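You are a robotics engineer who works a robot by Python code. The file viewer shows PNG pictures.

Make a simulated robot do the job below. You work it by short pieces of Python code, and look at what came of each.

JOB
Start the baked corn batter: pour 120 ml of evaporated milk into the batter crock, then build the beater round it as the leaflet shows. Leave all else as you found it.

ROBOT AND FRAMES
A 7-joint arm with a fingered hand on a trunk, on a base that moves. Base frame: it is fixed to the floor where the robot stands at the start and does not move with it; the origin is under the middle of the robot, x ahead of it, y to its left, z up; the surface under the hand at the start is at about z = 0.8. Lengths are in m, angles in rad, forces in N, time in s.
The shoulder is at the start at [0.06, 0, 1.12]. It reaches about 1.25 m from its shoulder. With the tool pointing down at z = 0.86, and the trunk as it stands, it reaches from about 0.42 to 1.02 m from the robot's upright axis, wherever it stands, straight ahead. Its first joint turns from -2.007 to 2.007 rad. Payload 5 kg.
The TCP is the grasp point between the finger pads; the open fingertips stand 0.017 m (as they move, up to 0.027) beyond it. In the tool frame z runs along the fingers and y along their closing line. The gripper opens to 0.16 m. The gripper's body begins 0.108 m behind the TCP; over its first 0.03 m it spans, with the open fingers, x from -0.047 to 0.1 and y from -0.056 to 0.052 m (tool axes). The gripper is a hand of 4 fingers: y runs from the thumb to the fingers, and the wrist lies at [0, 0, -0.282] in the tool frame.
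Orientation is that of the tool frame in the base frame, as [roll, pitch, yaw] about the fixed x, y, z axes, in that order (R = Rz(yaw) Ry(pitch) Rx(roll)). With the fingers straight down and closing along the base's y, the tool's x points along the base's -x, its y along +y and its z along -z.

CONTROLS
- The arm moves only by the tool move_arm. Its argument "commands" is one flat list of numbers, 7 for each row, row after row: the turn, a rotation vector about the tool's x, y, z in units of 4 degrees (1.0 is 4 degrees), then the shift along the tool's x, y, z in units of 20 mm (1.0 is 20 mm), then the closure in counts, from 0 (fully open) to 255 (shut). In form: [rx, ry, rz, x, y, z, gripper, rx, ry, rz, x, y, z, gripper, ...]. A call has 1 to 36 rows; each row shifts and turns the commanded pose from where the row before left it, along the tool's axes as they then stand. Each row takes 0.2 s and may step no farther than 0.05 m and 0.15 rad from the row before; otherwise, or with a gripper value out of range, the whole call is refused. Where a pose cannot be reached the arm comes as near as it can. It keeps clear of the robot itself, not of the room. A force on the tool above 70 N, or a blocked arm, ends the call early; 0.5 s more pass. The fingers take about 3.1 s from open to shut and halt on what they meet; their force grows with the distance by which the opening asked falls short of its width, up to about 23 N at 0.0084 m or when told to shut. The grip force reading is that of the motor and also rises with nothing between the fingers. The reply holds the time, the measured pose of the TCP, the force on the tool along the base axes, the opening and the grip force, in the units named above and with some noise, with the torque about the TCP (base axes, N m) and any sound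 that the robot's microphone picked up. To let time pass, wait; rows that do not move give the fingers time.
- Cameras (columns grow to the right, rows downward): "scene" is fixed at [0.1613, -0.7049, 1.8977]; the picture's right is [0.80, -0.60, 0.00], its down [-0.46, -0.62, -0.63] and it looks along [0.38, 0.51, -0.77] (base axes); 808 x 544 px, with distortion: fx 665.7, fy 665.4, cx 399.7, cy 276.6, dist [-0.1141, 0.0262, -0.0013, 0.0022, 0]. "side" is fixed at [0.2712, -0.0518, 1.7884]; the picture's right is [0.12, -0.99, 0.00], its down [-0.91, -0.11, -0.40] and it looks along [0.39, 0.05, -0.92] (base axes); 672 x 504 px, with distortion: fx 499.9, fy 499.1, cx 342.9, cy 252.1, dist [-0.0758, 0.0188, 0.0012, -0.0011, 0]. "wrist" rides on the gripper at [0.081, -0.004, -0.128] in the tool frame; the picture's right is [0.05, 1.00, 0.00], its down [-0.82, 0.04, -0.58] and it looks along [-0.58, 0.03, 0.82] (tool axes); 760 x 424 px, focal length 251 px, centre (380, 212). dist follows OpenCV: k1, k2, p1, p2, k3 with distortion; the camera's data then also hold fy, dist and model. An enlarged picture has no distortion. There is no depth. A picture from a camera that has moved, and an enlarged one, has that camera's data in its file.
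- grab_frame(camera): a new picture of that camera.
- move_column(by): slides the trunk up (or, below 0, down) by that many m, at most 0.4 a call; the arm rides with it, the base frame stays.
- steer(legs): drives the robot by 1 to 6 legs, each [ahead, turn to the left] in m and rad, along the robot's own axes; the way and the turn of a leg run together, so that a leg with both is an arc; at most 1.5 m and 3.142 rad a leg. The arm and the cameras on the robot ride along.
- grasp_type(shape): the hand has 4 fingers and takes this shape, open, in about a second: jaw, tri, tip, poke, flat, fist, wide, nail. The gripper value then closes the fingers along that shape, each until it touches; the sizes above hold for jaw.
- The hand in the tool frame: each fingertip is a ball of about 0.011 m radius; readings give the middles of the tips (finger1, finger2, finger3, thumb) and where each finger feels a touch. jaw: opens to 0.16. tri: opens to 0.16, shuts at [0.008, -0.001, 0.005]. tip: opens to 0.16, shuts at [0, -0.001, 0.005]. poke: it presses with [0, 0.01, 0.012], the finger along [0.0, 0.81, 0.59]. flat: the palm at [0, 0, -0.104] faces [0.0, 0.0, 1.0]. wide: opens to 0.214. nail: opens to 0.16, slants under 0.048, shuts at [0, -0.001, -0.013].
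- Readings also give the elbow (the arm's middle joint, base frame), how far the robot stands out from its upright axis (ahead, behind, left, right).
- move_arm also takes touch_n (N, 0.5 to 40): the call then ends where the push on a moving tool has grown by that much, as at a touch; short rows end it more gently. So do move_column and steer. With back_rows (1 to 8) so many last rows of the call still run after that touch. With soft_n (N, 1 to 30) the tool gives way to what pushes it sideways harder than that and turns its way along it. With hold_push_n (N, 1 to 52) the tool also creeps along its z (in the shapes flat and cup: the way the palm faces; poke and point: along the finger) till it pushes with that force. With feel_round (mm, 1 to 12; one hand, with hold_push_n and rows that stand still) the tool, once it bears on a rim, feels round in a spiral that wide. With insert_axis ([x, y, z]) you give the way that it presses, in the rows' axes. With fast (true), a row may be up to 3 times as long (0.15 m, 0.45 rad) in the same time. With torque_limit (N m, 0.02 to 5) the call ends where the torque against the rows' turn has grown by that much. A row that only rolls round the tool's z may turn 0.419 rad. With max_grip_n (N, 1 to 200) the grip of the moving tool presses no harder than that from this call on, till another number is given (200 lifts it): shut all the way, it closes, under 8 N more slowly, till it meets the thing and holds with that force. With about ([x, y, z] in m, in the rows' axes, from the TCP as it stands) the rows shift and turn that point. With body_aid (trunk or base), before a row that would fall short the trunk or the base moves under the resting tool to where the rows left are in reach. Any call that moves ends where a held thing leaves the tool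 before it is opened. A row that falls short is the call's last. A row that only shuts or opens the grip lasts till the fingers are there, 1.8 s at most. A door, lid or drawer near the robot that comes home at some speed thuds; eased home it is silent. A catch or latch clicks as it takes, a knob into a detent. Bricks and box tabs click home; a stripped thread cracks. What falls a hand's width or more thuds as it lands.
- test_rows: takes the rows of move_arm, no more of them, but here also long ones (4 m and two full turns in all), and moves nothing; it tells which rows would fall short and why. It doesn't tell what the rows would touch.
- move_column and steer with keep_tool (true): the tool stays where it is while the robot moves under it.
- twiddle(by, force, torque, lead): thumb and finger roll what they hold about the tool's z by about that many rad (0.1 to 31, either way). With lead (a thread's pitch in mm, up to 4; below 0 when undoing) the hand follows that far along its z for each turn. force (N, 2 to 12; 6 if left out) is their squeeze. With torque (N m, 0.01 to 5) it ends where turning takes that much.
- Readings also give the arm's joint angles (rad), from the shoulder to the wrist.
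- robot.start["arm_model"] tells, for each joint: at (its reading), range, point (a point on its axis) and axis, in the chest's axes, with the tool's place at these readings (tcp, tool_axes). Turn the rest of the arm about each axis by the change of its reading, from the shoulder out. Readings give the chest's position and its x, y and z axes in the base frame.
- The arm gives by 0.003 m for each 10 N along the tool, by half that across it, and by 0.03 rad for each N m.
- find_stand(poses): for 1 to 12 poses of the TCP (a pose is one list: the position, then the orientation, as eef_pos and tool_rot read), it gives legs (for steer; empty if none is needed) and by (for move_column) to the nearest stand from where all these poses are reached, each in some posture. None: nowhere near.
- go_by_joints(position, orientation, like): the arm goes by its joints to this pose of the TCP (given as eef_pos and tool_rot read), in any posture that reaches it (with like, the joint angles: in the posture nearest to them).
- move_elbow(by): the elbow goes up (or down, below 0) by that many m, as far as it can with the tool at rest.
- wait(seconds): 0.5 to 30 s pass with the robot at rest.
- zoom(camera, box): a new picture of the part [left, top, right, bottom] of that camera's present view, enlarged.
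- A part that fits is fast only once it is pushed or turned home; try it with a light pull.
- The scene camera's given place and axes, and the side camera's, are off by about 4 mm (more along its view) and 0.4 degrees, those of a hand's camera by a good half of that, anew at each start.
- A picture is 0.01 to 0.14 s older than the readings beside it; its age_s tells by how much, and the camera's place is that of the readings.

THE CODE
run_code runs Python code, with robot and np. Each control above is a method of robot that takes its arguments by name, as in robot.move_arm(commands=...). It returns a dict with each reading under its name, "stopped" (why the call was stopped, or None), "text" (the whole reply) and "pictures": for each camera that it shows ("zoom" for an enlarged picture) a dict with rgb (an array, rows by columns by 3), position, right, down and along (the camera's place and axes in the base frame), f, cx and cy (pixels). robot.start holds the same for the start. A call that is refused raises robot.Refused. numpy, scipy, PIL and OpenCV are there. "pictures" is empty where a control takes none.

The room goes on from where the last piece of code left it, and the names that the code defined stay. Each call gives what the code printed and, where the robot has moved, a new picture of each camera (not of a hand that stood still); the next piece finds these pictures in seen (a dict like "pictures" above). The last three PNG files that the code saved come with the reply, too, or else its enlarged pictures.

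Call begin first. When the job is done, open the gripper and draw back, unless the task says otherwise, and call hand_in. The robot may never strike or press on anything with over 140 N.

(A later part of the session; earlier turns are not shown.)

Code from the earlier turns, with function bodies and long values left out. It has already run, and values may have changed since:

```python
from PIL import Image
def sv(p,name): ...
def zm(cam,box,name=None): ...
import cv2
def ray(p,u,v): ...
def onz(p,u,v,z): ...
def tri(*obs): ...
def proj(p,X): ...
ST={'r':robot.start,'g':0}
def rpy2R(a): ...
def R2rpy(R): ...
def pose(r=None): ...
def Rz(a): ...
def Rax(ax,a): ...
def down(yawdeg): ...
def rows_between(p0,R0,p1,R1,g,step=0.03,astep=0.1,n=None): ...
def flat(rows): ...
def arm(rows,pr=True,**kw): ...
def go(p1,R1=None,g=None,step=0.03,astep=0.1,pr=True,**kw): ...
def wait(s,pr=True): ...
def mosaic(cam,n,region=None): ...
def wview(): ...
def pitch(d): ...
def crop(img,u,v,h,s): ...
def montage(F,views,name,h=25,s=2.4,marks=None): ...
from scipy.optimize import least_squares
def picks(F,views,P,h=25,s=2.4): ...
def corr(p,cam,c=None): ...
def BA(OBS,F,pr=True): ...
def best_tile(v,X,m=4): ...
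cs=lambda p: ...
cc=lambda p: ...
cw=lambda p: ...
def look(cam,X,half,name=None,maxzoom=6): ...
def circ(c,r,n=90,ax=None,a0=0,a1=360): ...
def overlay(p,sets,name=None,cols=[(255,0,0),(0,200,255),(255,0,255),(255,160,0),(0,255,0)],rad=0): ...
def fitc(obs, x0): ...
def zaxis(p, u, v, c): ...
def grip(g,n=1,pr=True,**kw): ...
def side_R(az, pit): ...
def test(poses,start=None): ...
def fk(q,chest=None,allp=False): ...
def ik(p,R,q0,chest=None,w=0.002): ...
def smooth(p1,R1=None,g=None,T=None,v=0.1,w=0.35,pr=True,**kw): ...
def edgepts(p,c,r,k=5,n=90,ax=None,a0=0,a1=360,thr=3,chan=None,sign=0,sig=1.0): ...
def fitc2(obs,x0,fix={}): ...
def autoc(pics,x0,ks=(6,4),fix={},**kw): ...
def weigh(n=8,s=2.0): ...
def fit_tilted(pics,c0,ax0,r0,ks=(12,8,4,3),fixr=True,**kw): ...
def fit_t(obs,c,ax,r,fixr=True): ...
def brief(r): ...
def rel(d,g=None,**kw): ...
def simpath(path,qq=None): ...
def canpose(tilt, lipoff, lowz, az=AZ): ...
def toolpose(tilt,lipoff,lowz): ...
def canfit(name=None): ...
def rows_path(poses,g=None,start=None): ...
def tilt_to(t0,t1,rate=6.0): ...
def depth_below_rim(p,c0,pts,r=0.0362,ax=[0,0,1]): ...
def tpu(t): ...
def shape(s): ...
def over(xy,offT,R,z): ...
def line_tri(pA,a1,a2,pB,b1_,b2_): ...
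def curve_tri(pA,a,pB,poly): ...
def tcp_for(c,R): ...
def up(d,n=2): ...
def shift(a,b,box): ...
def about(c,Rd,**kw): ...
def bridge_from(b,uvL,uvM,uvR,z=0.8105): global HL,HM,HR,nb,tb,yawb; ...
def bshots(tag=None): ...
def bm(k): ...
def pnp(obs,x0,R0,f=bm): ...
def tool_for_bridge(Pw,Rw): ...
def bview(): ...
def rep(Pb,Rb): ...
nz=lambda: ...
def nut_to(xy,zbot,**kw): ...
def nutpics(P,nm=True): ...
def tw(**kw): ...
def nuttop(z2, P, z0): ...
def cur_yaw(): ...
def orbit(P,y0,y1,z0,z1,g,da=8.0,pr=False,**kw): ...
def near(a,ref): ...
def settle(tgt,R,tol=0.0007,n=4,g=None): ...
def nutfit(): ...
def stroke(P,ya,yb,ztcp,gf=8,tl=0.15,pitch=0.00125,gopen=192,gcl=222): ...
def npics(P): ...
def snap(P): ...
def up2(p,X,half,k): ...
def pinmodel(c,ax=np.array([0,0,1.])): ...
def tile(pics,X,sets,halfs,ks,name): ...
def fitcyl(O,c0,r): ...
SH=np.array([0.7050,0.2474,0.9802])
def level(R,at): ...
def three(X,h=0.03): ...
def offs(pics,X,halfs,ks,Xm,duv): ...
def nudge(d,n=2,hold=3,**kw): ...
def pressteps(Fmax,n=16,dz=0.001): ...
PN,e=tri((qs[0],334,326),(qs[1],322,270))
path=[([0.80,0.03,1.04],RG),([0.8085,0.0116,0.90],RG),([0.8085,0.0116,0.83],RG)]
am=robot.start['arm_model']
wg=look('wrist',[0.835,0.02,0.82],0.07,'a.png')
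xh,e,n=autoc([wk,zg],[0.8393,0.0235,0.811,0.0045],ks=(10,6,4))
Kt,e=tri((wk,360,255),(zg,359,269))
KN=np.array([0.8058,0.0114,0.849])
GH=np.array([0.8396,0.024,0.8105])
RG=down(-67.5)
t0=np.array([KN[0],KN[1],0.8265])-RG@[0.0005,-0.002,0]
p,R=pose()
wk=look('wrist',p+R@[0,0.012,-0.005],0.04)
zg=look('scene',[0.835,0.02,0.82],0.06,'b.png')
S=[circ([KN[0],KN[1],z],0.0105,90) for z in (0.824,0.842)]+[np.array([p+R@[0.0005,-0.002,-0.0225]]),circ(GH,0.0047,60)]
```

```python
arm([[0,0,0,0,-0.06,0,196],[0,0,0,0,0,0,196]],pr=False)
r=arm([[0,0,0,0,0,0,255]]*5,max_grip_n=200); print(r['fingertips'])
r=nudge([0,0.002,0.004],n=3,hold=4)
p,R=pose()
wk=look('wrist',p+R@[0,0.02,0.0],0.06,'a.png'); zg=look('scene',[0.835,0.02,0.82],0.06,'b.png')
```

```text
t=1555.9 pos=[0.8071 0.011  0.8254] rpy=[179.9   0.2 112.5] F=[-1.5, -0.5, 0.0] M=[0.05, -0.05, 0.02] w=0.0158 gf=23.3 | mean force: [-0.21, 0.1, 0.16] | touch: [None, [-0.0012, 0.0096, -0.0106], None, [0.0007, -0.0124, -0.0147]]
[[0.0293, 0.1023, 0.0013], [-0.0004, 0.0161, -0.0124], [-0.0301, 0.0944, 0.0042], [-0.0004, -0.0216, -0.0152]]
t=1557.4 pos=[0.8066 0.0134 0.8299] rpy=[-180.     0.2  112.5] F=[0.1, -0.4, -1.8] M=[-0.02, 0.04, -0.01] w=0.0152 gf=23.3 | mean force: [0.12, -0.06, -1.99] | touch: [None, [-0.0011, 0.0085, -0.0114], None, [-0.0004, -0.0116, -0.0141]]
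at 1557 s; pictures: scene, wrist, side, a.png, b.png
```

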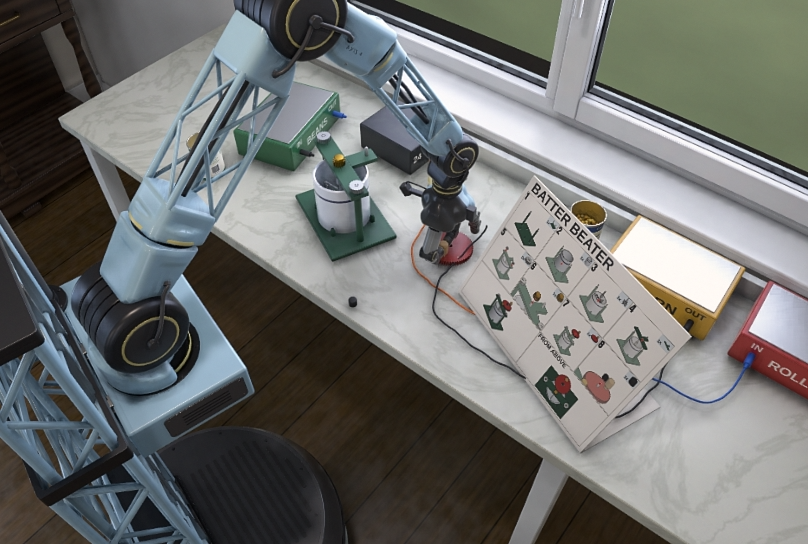

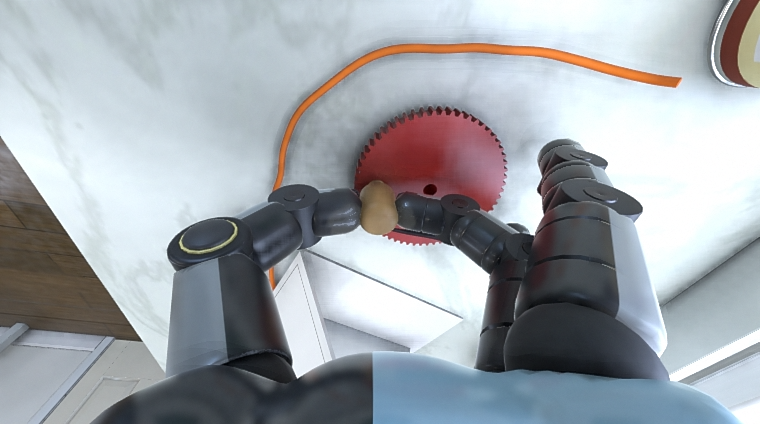

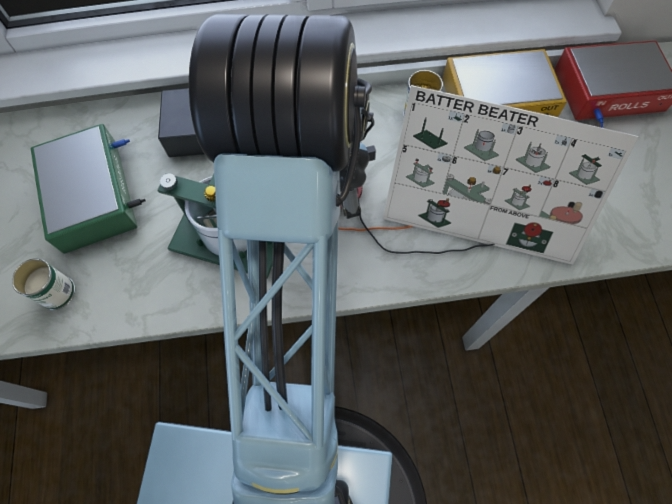

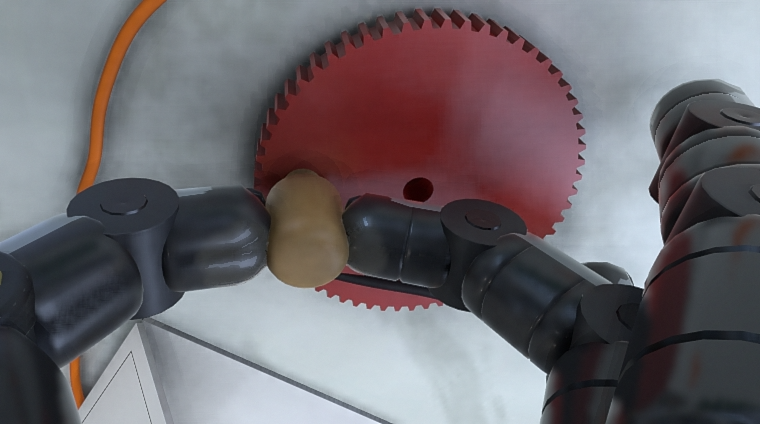

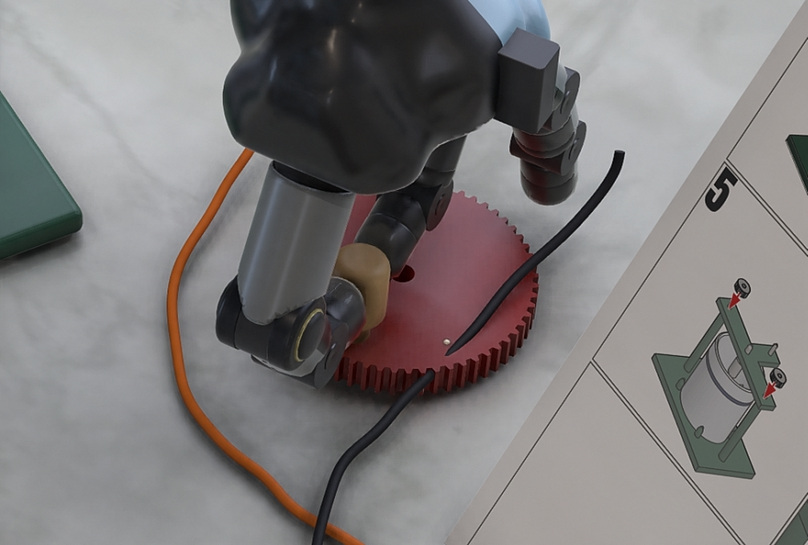

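```python
p,R=pose()
smooth(p+[-0.004,0.022,0.004],RG,v=0.04)
smooth(p+[-0.004,0.03,0.06],RG,v=0.05); r=wait(0.8)
p,R=pose()
wk=look('wrist',p+R@[0,0.03,0.015],0.06); zg=look('scene',p+R@[0,0.03,0.015],0.06)
c0=p+R@[-0.0012,0.0335,0.016]
def gearfit(c0,ax0=[0,0,1.],show=True):
    p,R=pose()
    wk=look('wrist',c0,0.06); wh=look('wrist',c0,0.02); zg=look('scene',c0,0.06)
    c,ax,r_,e=fit_tilted([wh],c0,ax0,0.0047,ks=(25,15,8,4,3),a0=0,a1=360)
    return wk,wh,zg,c,ax,e
wk,wh,zg,c,ax,e=gearfit(c0); print(c,ax,e,R.T@(c-p),R.T@ax)
S=[circ(c,0.0047,60,ax),circ(c,0.0507,300,ax)]
overlay(wk,S,'a.png'); overlay(zg,S,'b.png'); overlay(wh,S,'c.png')
```

```text
t=1558.7 pos=[0.804  0.0361 0.8345] rpy=[-179.9    0.2  112.5] F=[0.3, 0.1, -1.2] M=[-0.04, 0.04, -0.01] w=0.0151 gf=22.8 | touch: [None, [-0.0004, 0.0089, -0.0123], None, [-0.0006, -0.0122, -0.0128]]
t=1560.9 pos=[0.8014 0.0432 0.8906] rpy=[-180.     0.2  112.5] F=[0.0, -0.2, -2.2] M=[-0.01, 0.07, 0.01] w=0.0150 gf=23.4 | touch: [None, [-0.0015, 0.0085, -0.0119], None, [-0.0008, -0.0113, -0.0133]]
t=1561.7 pos=[0.8017 0.0434 0.8905] rpy=[179.9  -0.1 112.4] F=[-1.0, -1.5, -2.4] M=[-0.02, 0.05, 0.02] w=0.0150 gf=22.9 | mean force: [-0.14, -0.1, -2.33] | touch: [None, [-0.0009, 0.0095, -0.0118], None, [-0.0002, -0.0123, -0.0133]]
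[0.8325 0.0546 0.8741] [ 0.0041 -0.0607  0.9981] 5.107567079772404e-05 [-0.0014  0.0327  0.0165] [-0.0566 -0.0168 -0.9983]
at 1562 s; pictures: scene, wrist, side, a.png, b.png, c.png
```

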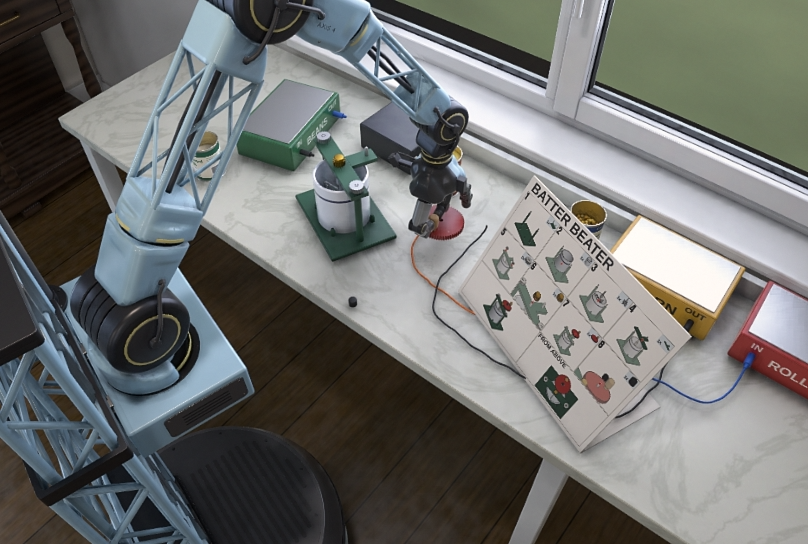

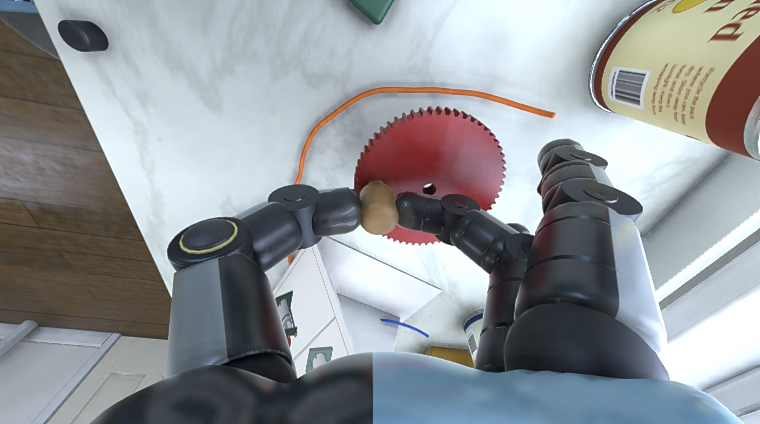

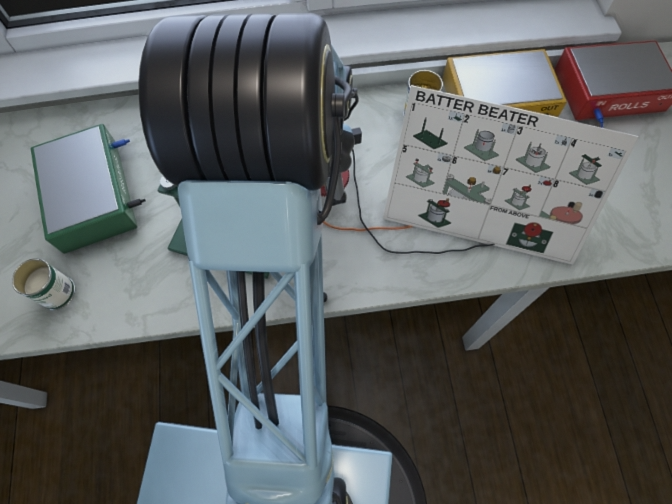

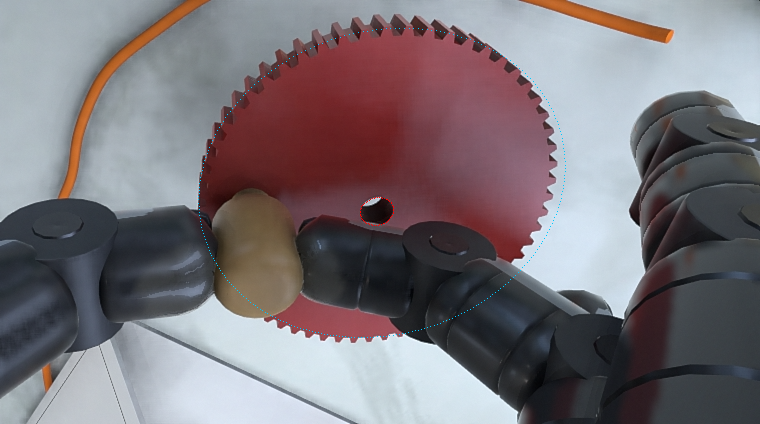

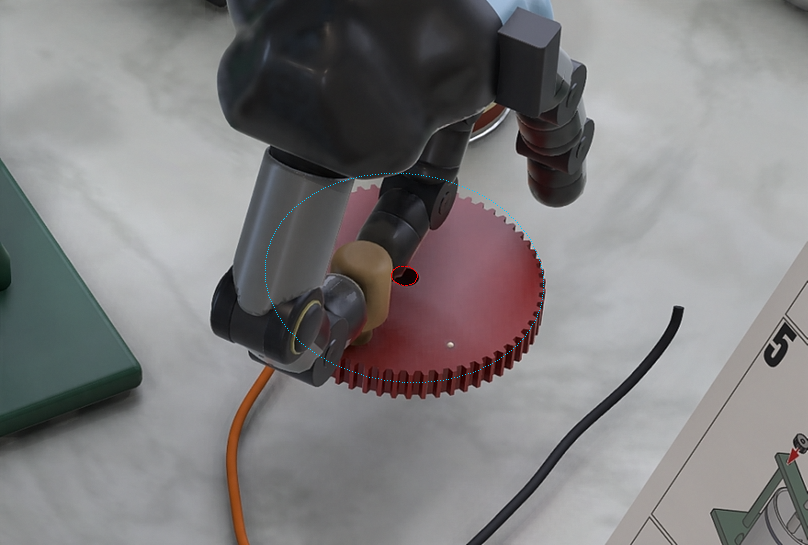

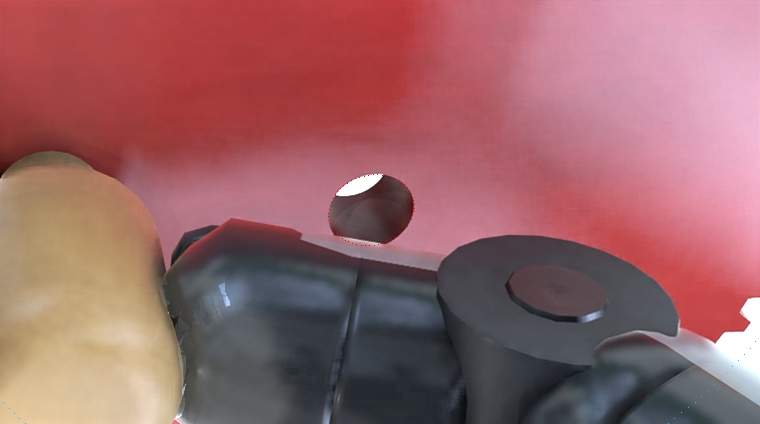

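```python
GR=0.0507; GT=0.0105
def redhull(p):
    im=cv2.GaussianBlur(p['rgb'],(3,3),0.7).astype(int); r_,g_,b_=im[...,0],im[...,1],im[...,2]
    m=((r_-g_>0.22*r_+4)&(g_-b_<0.10*r_+3)&(r_>35)).astype(np.uint8)
    m=cv2.morphologyEx(m,cv2.MORPH_OPEN,np.ones((2,2),np.uint8))
    n,lab,st,_=cv2.connectedComponentsWithStats(m); keep=[i for i in range(1,n) if st[i,4]>300]
    pts=np.argwhere(np.isin(lab,keep))[:,::-1].astype(np.int32)
    return cv2.convexHull(pts)[:,0,:].astype(float),np.isin(lab,keep)
def gearpose(pics,c0,ax0,holes=[],fr=True):
    rays=[ray(p,u,v) for p in pics for u,v in redhull(p)[0]]; O=np.array([a for a,b in rays]); D=np.array([b for a,b in rays])
    def res(x):
        a=np.array([x[3],x[4],1.]); a/=np.linalg.norm(a); out=[]
        for h in (0,-GT):
            c=x[:3]+a*h; t=((c-O)@a)/(D@a); out.append(np.linalg.norm(O+t[:,None]*D-c,axis=1)-(GR if fr else x[5]))
        rr=list(np.minimum(*out))
        for p,u,v in holes:
            o,d=ray(p,u,v); w=(x[:3]-o); rr+=list(2*(w-d*(w@d)))
        return np.array(rr)
    x0=list(c0)+[ax0[0]/ax0[2],ax0[1]/ax0[2]]+([] if fr else [GR])
    for fs in (0.001,0.0003):
        s=least_squares(res,x0,x_scale=([.001]*3+[.02]*2+[.001])[:len(x0)],loss='cauchy',f_scale=fs); x0=s.x
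    a=np.array([x0[3],x0[4],1.]); return x0[:3],a/np.linalg.norm(a),round(float(np.median(np.abs(s.fun))),5),(GR if fr else x0[5])
hu=proj(wh,c)[0]
cg,ag,e,rr=gearpose([wk,zg],c,[0,0,1],[(wh,*hu)]); print(cg,ag,e,R.T@(cg-p),R.T@ag)
print(gearpose([wk],c,[0,0,1],[(wh,*hu)]))
S=[circ(cg,0.0047,60,ag),circ(cg,GR,300,ag),circ(cg-ag*GT,GR,300,ag)]
for q,nm in ((wk,'a.png'),(zg,'b.png')):
    im=overlay(q,S)
    for u,v in redhull(q)[0]: cv2.circle(im,(int(u),int(v)),2,(0,255,0),-1)
    Image.fromarray(im).save(nm)
```

```text
[0.8331 0.0538 0.8722] [0.0403 0.0143 0.9991] 0.00018 [-0.0023  0.0329  0.0184] [-0.0011  0.0453 -0.999 ]
(array([0.8315, 0.054 , 0.8747]), array([-0.2126,  0.0063,  0.9771]), 0.00012, 0.0507)
at 1562 s; pictures: a.png, b.png
```

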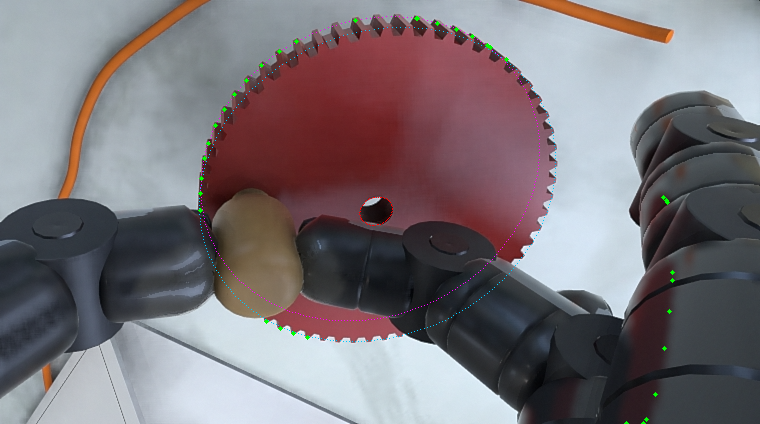

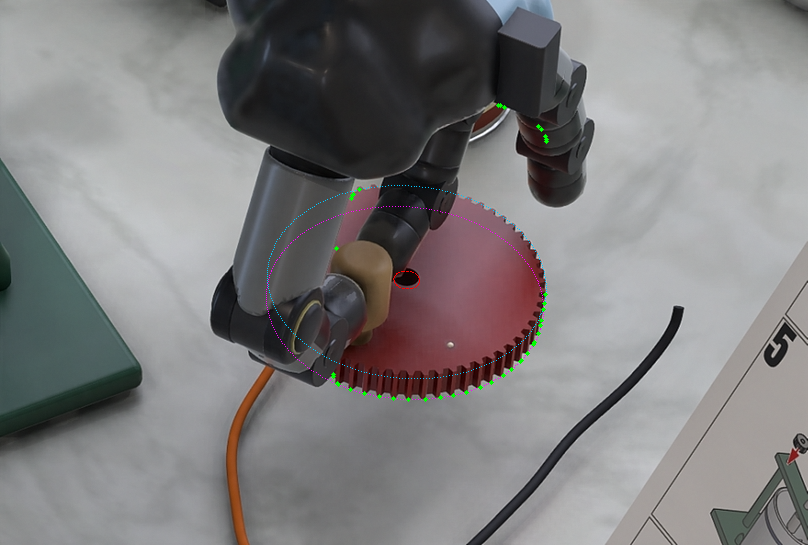

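```python
def redhull(p,roi=None):
    im=cv2.GaussianBlur(p['rgb'],(3,3),0.7).astype(int); r_,g_,b_=im[...,0],im[...,1],im[...,2]
    m=((r_-g_>0.16*r_+4)&(g_-b_<0.10*r_+3)&(r_>30)).astype(np.uint8)
    if GROI is not None:
        c_,a_=GROI; M=np.zeros_like(m); P=np.vstack([proj(p,circ(c_+a_*h,GR+0.003,90,a_)) for h in (0.002,-GT-0.002)])
        cv2.fillConvexPoly(M,cv2.convexHull(P.astype(np.int32)),1); m*=M
    m=cv2.morphologyEx(m,cv2.MORPH_OPEN,np.ones((2,2),np.uint8))
    n,lab,st,_=cv2.connectedComponentsWithStats(m); keep=[i for i in range(1,n) if st[i,4]>300]
    pts=np.argwhere(np.isin(lab,keep))[:,::-1].astype(np.int32)
    return cv2.convexHull(pts)[:,0,:].astype(float),np.isin(lab,keep)
GROI=(cg,ag)
cg,ag,e,rr=gearpose([wk,zg],cg,ag,[(wh,*hu)]); print(cg,ag,e,R.T@(cg-p),R.T@ag)
GCT=R.T@(cg-p); GAT=R.T@ag
RG2=level(RG,GAT)
smooth(np.array([p[0]-0.01,p[1],1.04]),RG2,v=0.08)
tgt=np.array([PN[0],PN[1],PN[2]+GT+0.02])-RG2@GCT
smooth(tgt,RG2,v=0.08); wait(0.8)
def gearlook():
    global GROI
    p,R=pose(); c0=p+R@GCT; a0=R@GAT; GROI=(c0,a0)
    wk=look('wrist',c0,0.06); wh=look('wrist',c0,0.02); zg=look('scene',c0,0.06)
    c,ax,r_,e=fit_tilted([wh],c0,a0,0.0047,ks=(12,8,4,3))
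    hu=proj(wh,c)[0]
    cg,ag,e,rr=gearpose([wk,zg],c0,a0,[(wh,*hu)]); print('gear',cg,ag.round(3),e,'tool',R.T@(cg-p),(R.T@ag).round(3))
    return wk,wh,zg,cg,ag
wk,wh,zg,cg,ag=gearlook()
S=[circ(cg,0.0047,60,ag),circ(cg,GR,300,ag),circ(cg-ag*GT,GR,300,ag),np.array([PN])]
overlay(wk,S,'a.png'); overlay(zg,S,'b.png')
```

```text
[0.833  0.0538 0.8725] [0.0291 0.0194 0.9994] 0.00025 [-0.0023  0.0328  0.0181] [ 0.0079  0.0369 -0.9993]
t=1565.1 pos=[0.7934 0.042  1.0383] rpy=[177.9  -0.5 112.4] F=[0.2, 0.3, -1.9] M=[-0.04, 0.07, 0.0] w=0.0143 gf=22.8 | touch: [None, [-0.001, 0.0095, -0.012], None, [0.0, -0.0128, -0.0126]]
t=1569.3 pos=[0.7338 0.226  1.0352] rpy=[178.   -0.4 112.9] F=[1.1, 0.6, -3.0] M=[-0.01, 0.09, -0.02] w=0.0143 gf=23.3 | touch: [None, [-0.0017, 0.0097, -0.0121], None, [-0.0004, -0.0122, -0.0121]]
t=1570.1 pos=[0.7338 0.2264 1.0352] rpy=[178.   -0.4 112.9] F=[-0.1, 0.7, -2.5] M=[-0.02, 0.01, 0.02] w=0.0143 gf=22.7 | mean force: [-0.17, 0.14, -2.01] | touch: [None, [-0.001, 0.0108, -0.0115], None, [-0.0003, -0.0119, -0.0128]]
gear [0.7662 0.2386 1.0193] [-0.026 -0.018  0.999] 0.00051 tool [-0.0015  0.034   0.0171] [ 0.001  0.004 -1.   ]
at 1570 s; pictures: scene, wrist, side, a.png, b.png
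```

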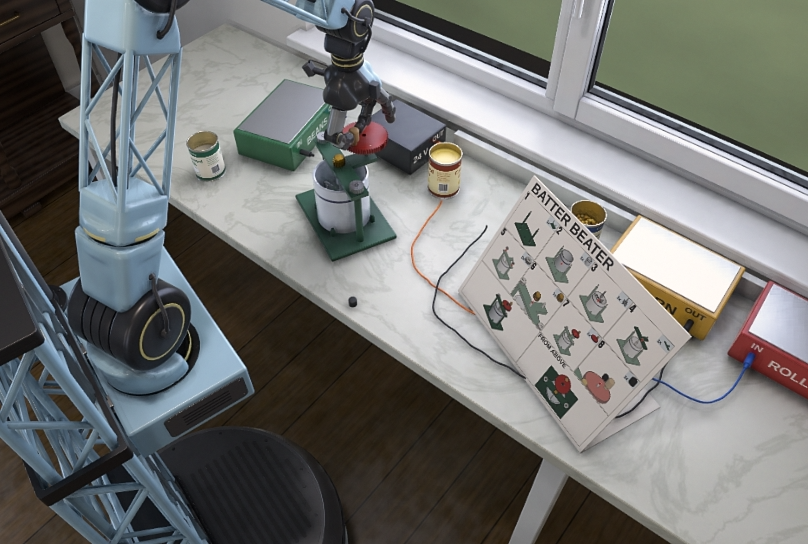

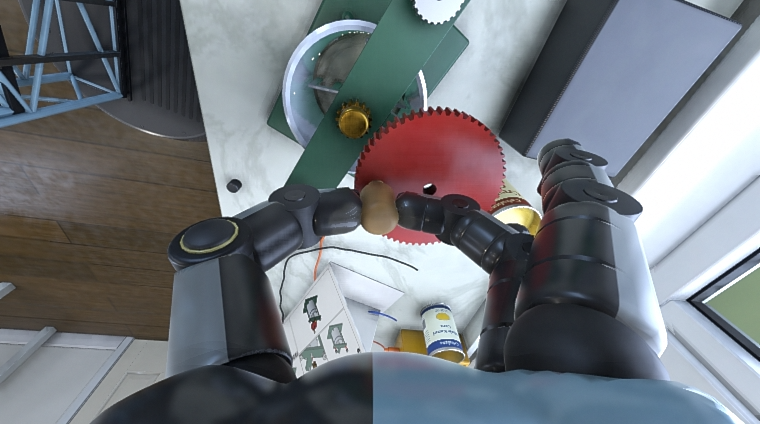

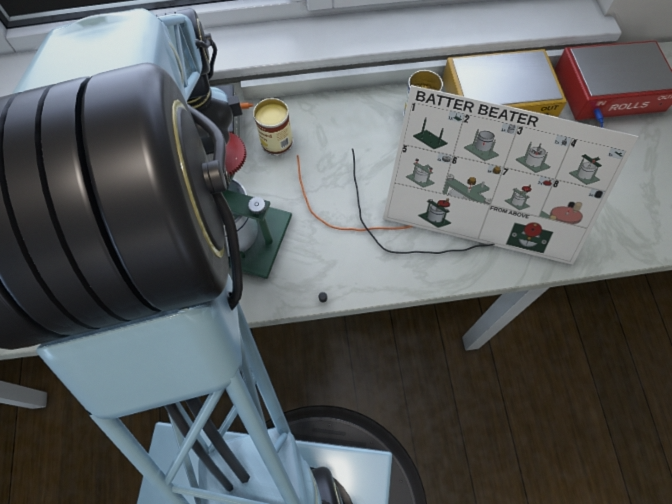

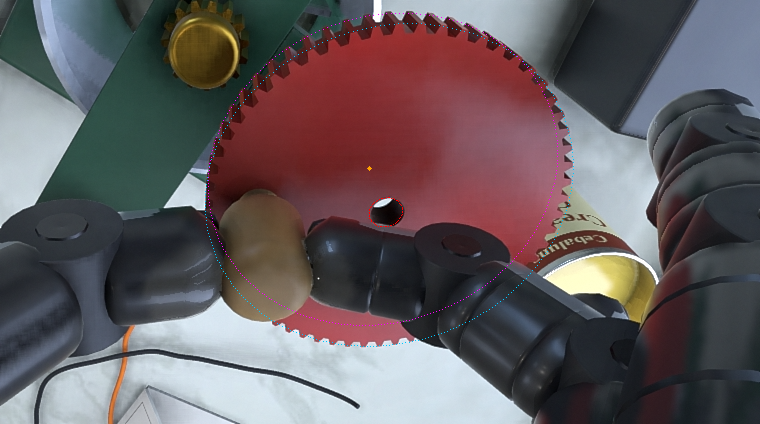

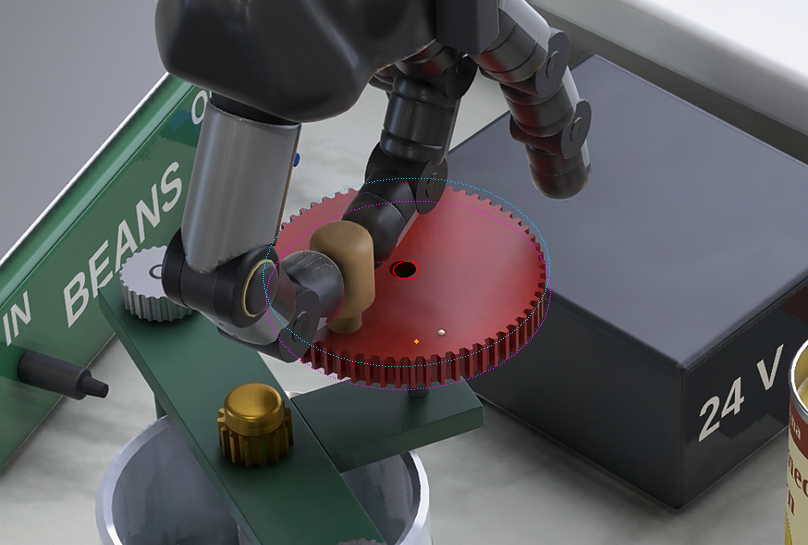

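```python
g1=up2(zg,cg,160,3.5); g2=up2(wk,cg,205,2.6)
sv(g1,'a.png'); sv(g2,'b.png'); sv(wh,'c.png')
```

```text
at 1570 s; pictures: a.png, b.png, c.png
```

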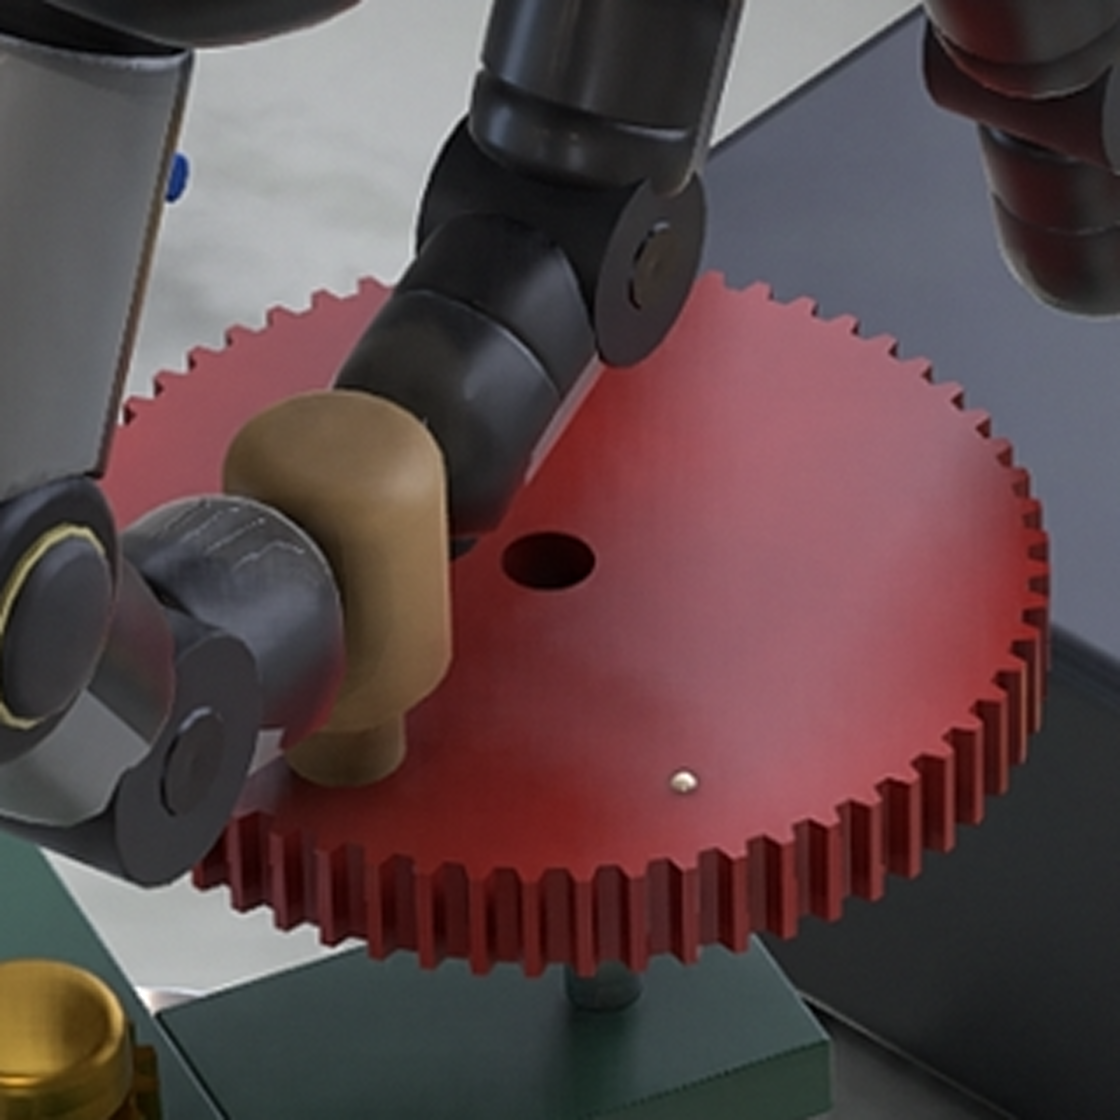

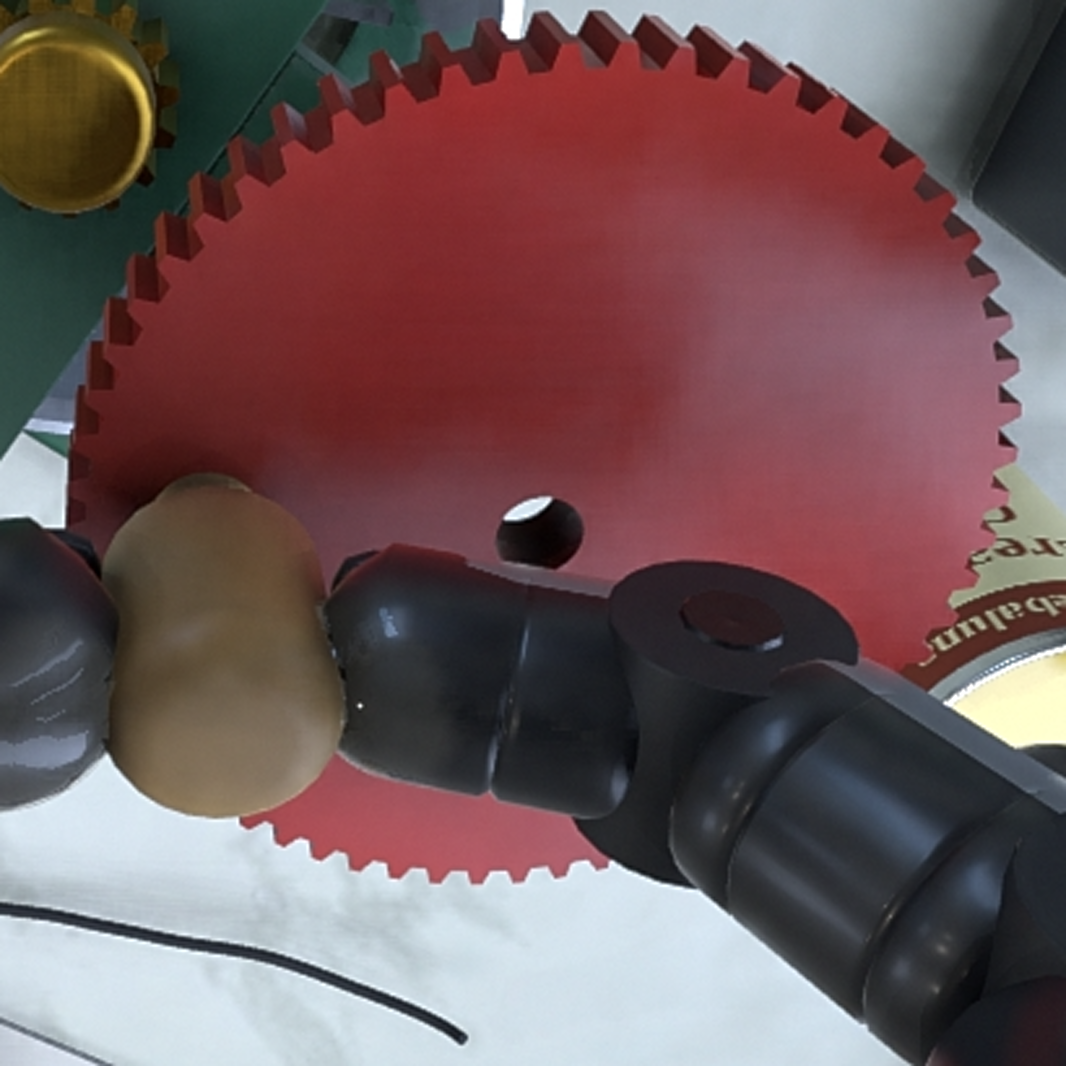

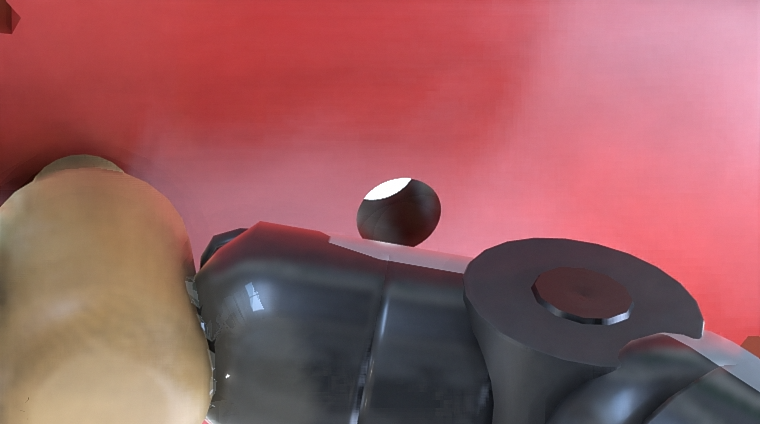

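```python
st_=[(366,278),(318,292),(274,309),(232,328),(194,351),(158,376),(128,402),(715,273),(762,285),(809,299),(852,318),(891,339),(927,362),(959,388),(987,416),(1010,445),(636,879),(585,882),(530,883),(478,880),(425,875),(375,866),(326,854),(280,840),(688,872),(738,862),(785,848),(830,831),(873,812),(912,789)]
sb_=[(639,971),(588,975),(534,975),(482,973),(429,968),(379,959),(330,945),(284,929),(240,910),(690,964),(741,951),(789,937),(834,919),(877,898),(915,876),(949,850),(979,822)]
wb_=[(541,12),(596,11),(650,16),(700,26),(748,43),(486,20),(432,34),(380,53),(327,78),(280,106),(235,140),(195,178),(160,217)]
wt_=[(1019,368),(1020,412),(1017,456),(1008,498),(995,540),(1012,322),(999,280),(979,238),(953,200),(437,882),(478,883),(518,882),(560,877),(600,868),(395,878),(356,870),(318,859),(282,845),(246,828)]
def fitg(O,H,c0,free=True):
    def res(x):
        a=np.array([x[3],x[4],1]); a/=np.linalg.norm(a); out=[]
        r_,t_=(x[5],x[6]) if free else (GR,GT)
        for q,h,pts in O:
            c=x[:3]-a*h*t_
            for u,v in pts:
                o,d=ray(q,u,v); P=o+d*((c-o)@a)/(d@a); out.append(np.linalg.norm(P-c)-r_)
        for q,u,v in H:
            o,d=ray(q,u,v); w=x[:3]-o; out+=list(2*(w-d*(w@d)))
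        return np.array(out)
    x0=list(c0)+[0,0]+([GR,GT] if free else [])
    s=least_squares(res,x0,x_scale=([.001]*3+[.02]*2+[.001]*2)[:len(x0)]); return s.x,round(np.sqrt((s.fun**2).mean()),5)
Os=[(g1,0,st_),(g1,1,sb_)]; Ow=[(g2,0,wt_),(g2,1,wb_)]
xj,e=fitg(Os+Ow,[(g1,549,561),(g2,540,533)],cg); print(xj,e)
GR,GT=xj[5],xj[6]
print(fitg(Os,[(g1,549,561)],cg,False)); print(fitg(Ow,[(g2,540,533)],cg,False))
a=np.array([xj[3],xj[4],1]); a/=np.linalg.norm(a)
ang=sorted(np.degrees(np.arctan2(*((lambda o,d:o+d*((xj[:3]-o)@a)/(d@a))(*ray(g1,u,v))-xj[:3])[[1,0]])) for u,v in st_); print(np.round(ang,1))
```

```text
[ 0.7656  0.2387  1.0197  0.0217 -0.0035  0.0509  0.0115] 0.00055
(array([ 0.7651,  0.2391,  1.0195,  0.0266, -0.0046]), np.float64(0.00015))
(array([0.7666, 0.2389, 1.0197, 0.021 , 0.0028]), np.float64(0.00011))
[-156.6 -151.  -145.1 -139.3 -133.3 -127.5 -121.4 -115.6 -109.7 -103.9  -98.2  -92.3  -86.5  -80.5  -12.9   -6.8   -0.5    5.7   11.8   17.9   24.2   30.3
   36.3   78.1   84.2   90.2   96.1  102.2  108.3  114.2]
at 1570 s; pictures: none, as the robot has not moved
```

```python
p,R=pose()
cgt=np.array([0.7655,0.2390,1.0196]); a=np.array([0.024,-0.001,1]); a/=np.linalg.norm(a)
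GCT=R.T@(cgt-p); GAT=R.T@a; GT=0.011
RG3=level(R,GAT)
tgt=np.array([PN[0],PN[1],PN[2]+GT+0.003])-RG3@GCT
go(tgt+[0,0,0.008],RG3,step=0.006,pr=False); wait(0.5,False)
go(tgt,RG3,step=0.003,touch_n=2); wait(0.6,False)
def holelook():
    p,R=pose(); c0=p+R@GCT
    wh=look('wrist',c0,0.02); zg=look('scene',c0,0.03); wpn=look('wrist',SH+[0,0,0.004],0.02)
    xs,e1,n1=autoc([zg],[*c0,0.0047],ks=(8,5,3),fix={2:c0[2]}); xw,e2,n2=autoc([wh],[*c0,0.0047],ks=(20,10,4),fix={2:c0[2]})
    X,e=tri((zg,*proj(zg,xs[:3])[0]),(wh,*proj(wh,xw[:3])[0]))
    print('kin',c0,'scene',xs,e1,'wrist',xw,e2,'tri',X,e,'minus pin',((X-PN)*1000).round(1))
    return wh,zg,wpn,X
wh,zg,wpn,X=holelook()
S=[circ([PN[0],PN[1],X[2]],0.0047,60),circ([PN[0],PN[1],X[2]],GR,300),circ([PN[0],PN[1],0.964],0.004,40)]
overlay(wh,S,'a.png'); overlay(zg,S,'b.png'); overlay(wpn,pinmodel(np.array([SH[0],SH[1],0.9643])),'c.png')
```

```text
t=1572.5 pos=[0.7362 0.225  1.0168] rpy=[176.8   0.1 112.9] F=[0.2, -0.7, -2.2] M=[-0.03, 0.08, 0.0] w=0.0143 gf=22.5 | touch: [None, [-0.0013, 0.0095, -0.0124], None, [0.0001, -0.0126, -0.013]]
kin [0.7682 0.2375 1.002 ] scene [0.7667 0.236  1.002  0.0047] 0.0 wrist [0.7667 0.2384 1.002  0.0047] 1e-05 tri [0.7677 0.2377 1.0003] [0.0001, 0.0001] minus pin [-0.2  0.4 13.3]
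at 1573 s; pictures: scene, wrist, side, a.png, b.png, c.png
```

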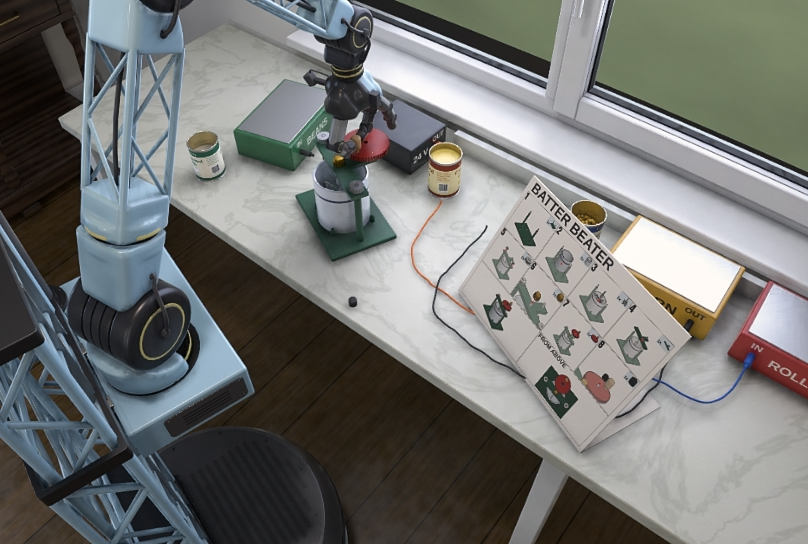

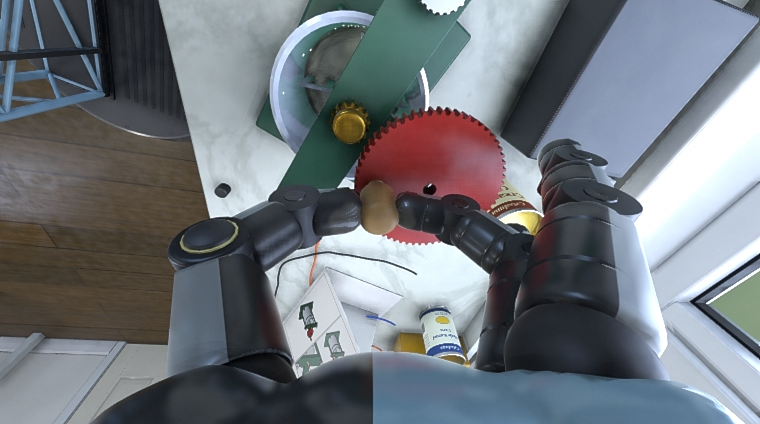

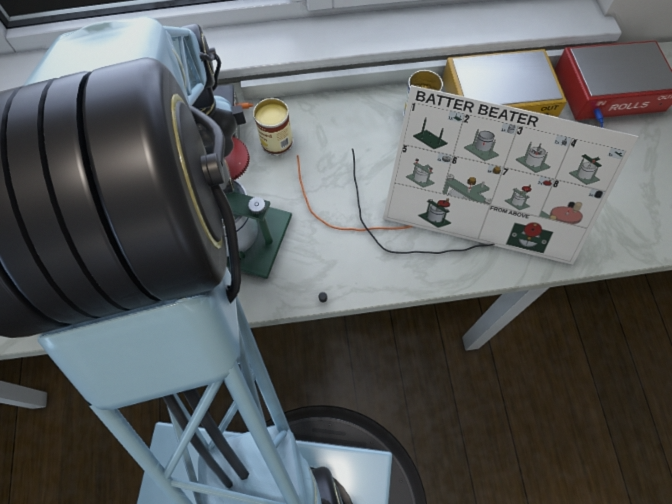

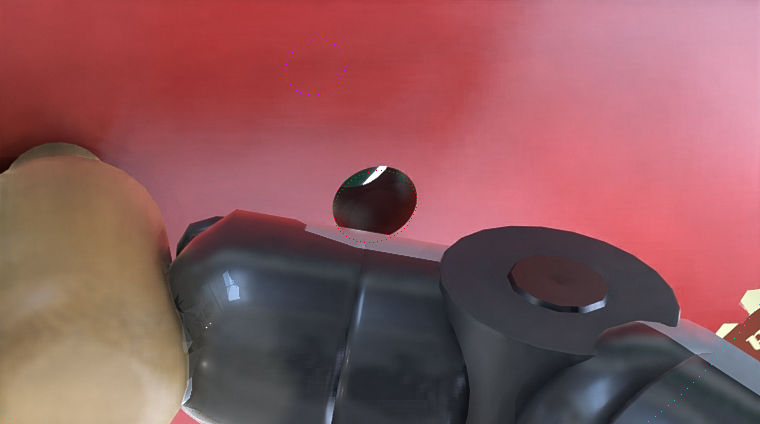

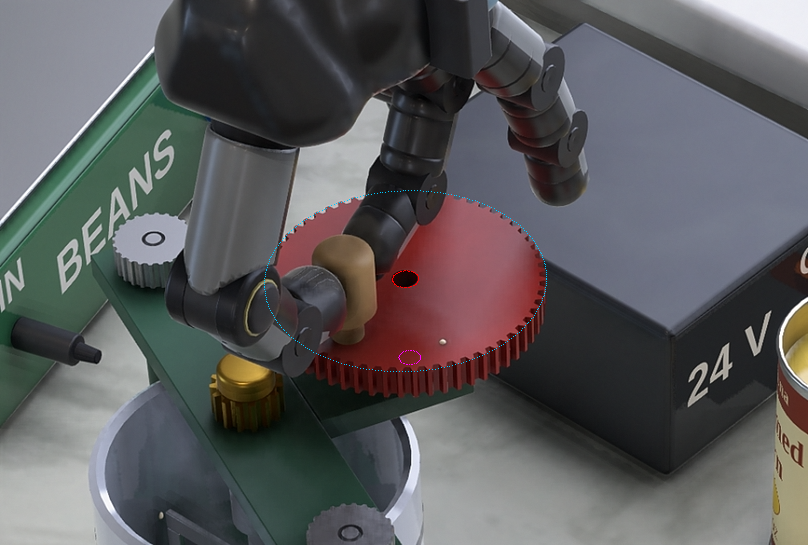

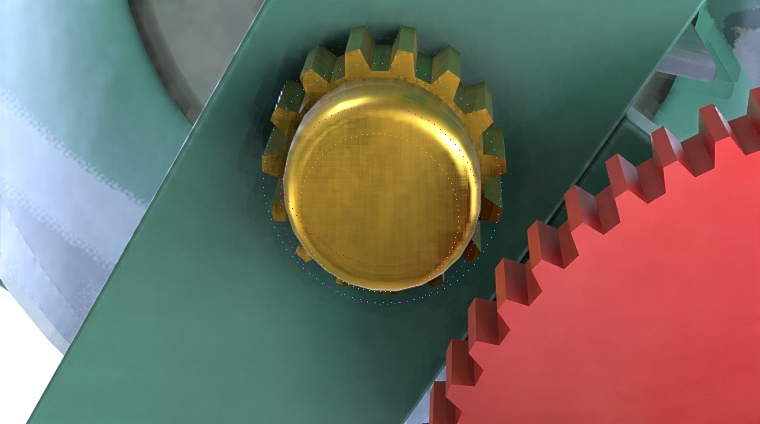

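```python
r=nudge([0,0,-0.012],n=12,hold=2,touch_n=2.5); r=wait(0.6)
wh,zg,wpn,X=holelook()
sv(wh,'a.png'); sv(zg,'b.png'); sv(wpn,'c.png')
```

```text
t=1576.1 pos=[0.7363 0.2239 1.0033] rpy=[176.8   0.1 112.9] F=[0.5, 0.4, -2.2] M=[0.0, 0.07, 0.01] w=0.0142 gf=23.1 | mean force: [0.3, 0.19, -2.58] | touch: [None, [-0.0011, 0.0103, -0.0118], None, [-0.0003, -0.013, -0.0129]]
t=1576.7 pos=[0.7363 0.2239 1.0034] rpy=[176.8   0.1 112.9] F=[-0.3, 0.1, -2.5] M=[0.04, 0.06, -0.01] w=0.0142 gf=23.1 | mean force: [0.29, 0.38, -2.18] | touch: [None, [-0.0012, 0.0096, -0.0116], None, [0.0002, -0.0114, -0.0138]]
kin [0.7684 0.2365 0.9886] scene [0.7665 0.236  0.9886 0.0047] 1e-05 wrist [0.7685 0.2377 0.9886 0.0048] 2e-05 tri [0.7682 0.2374 0.9875] [0.0008, 0.0008] minus pin [0.3 0.1 0.5]
at 1577 s; pictures: scene, wrist, side, a.png, b.png, c.png
```

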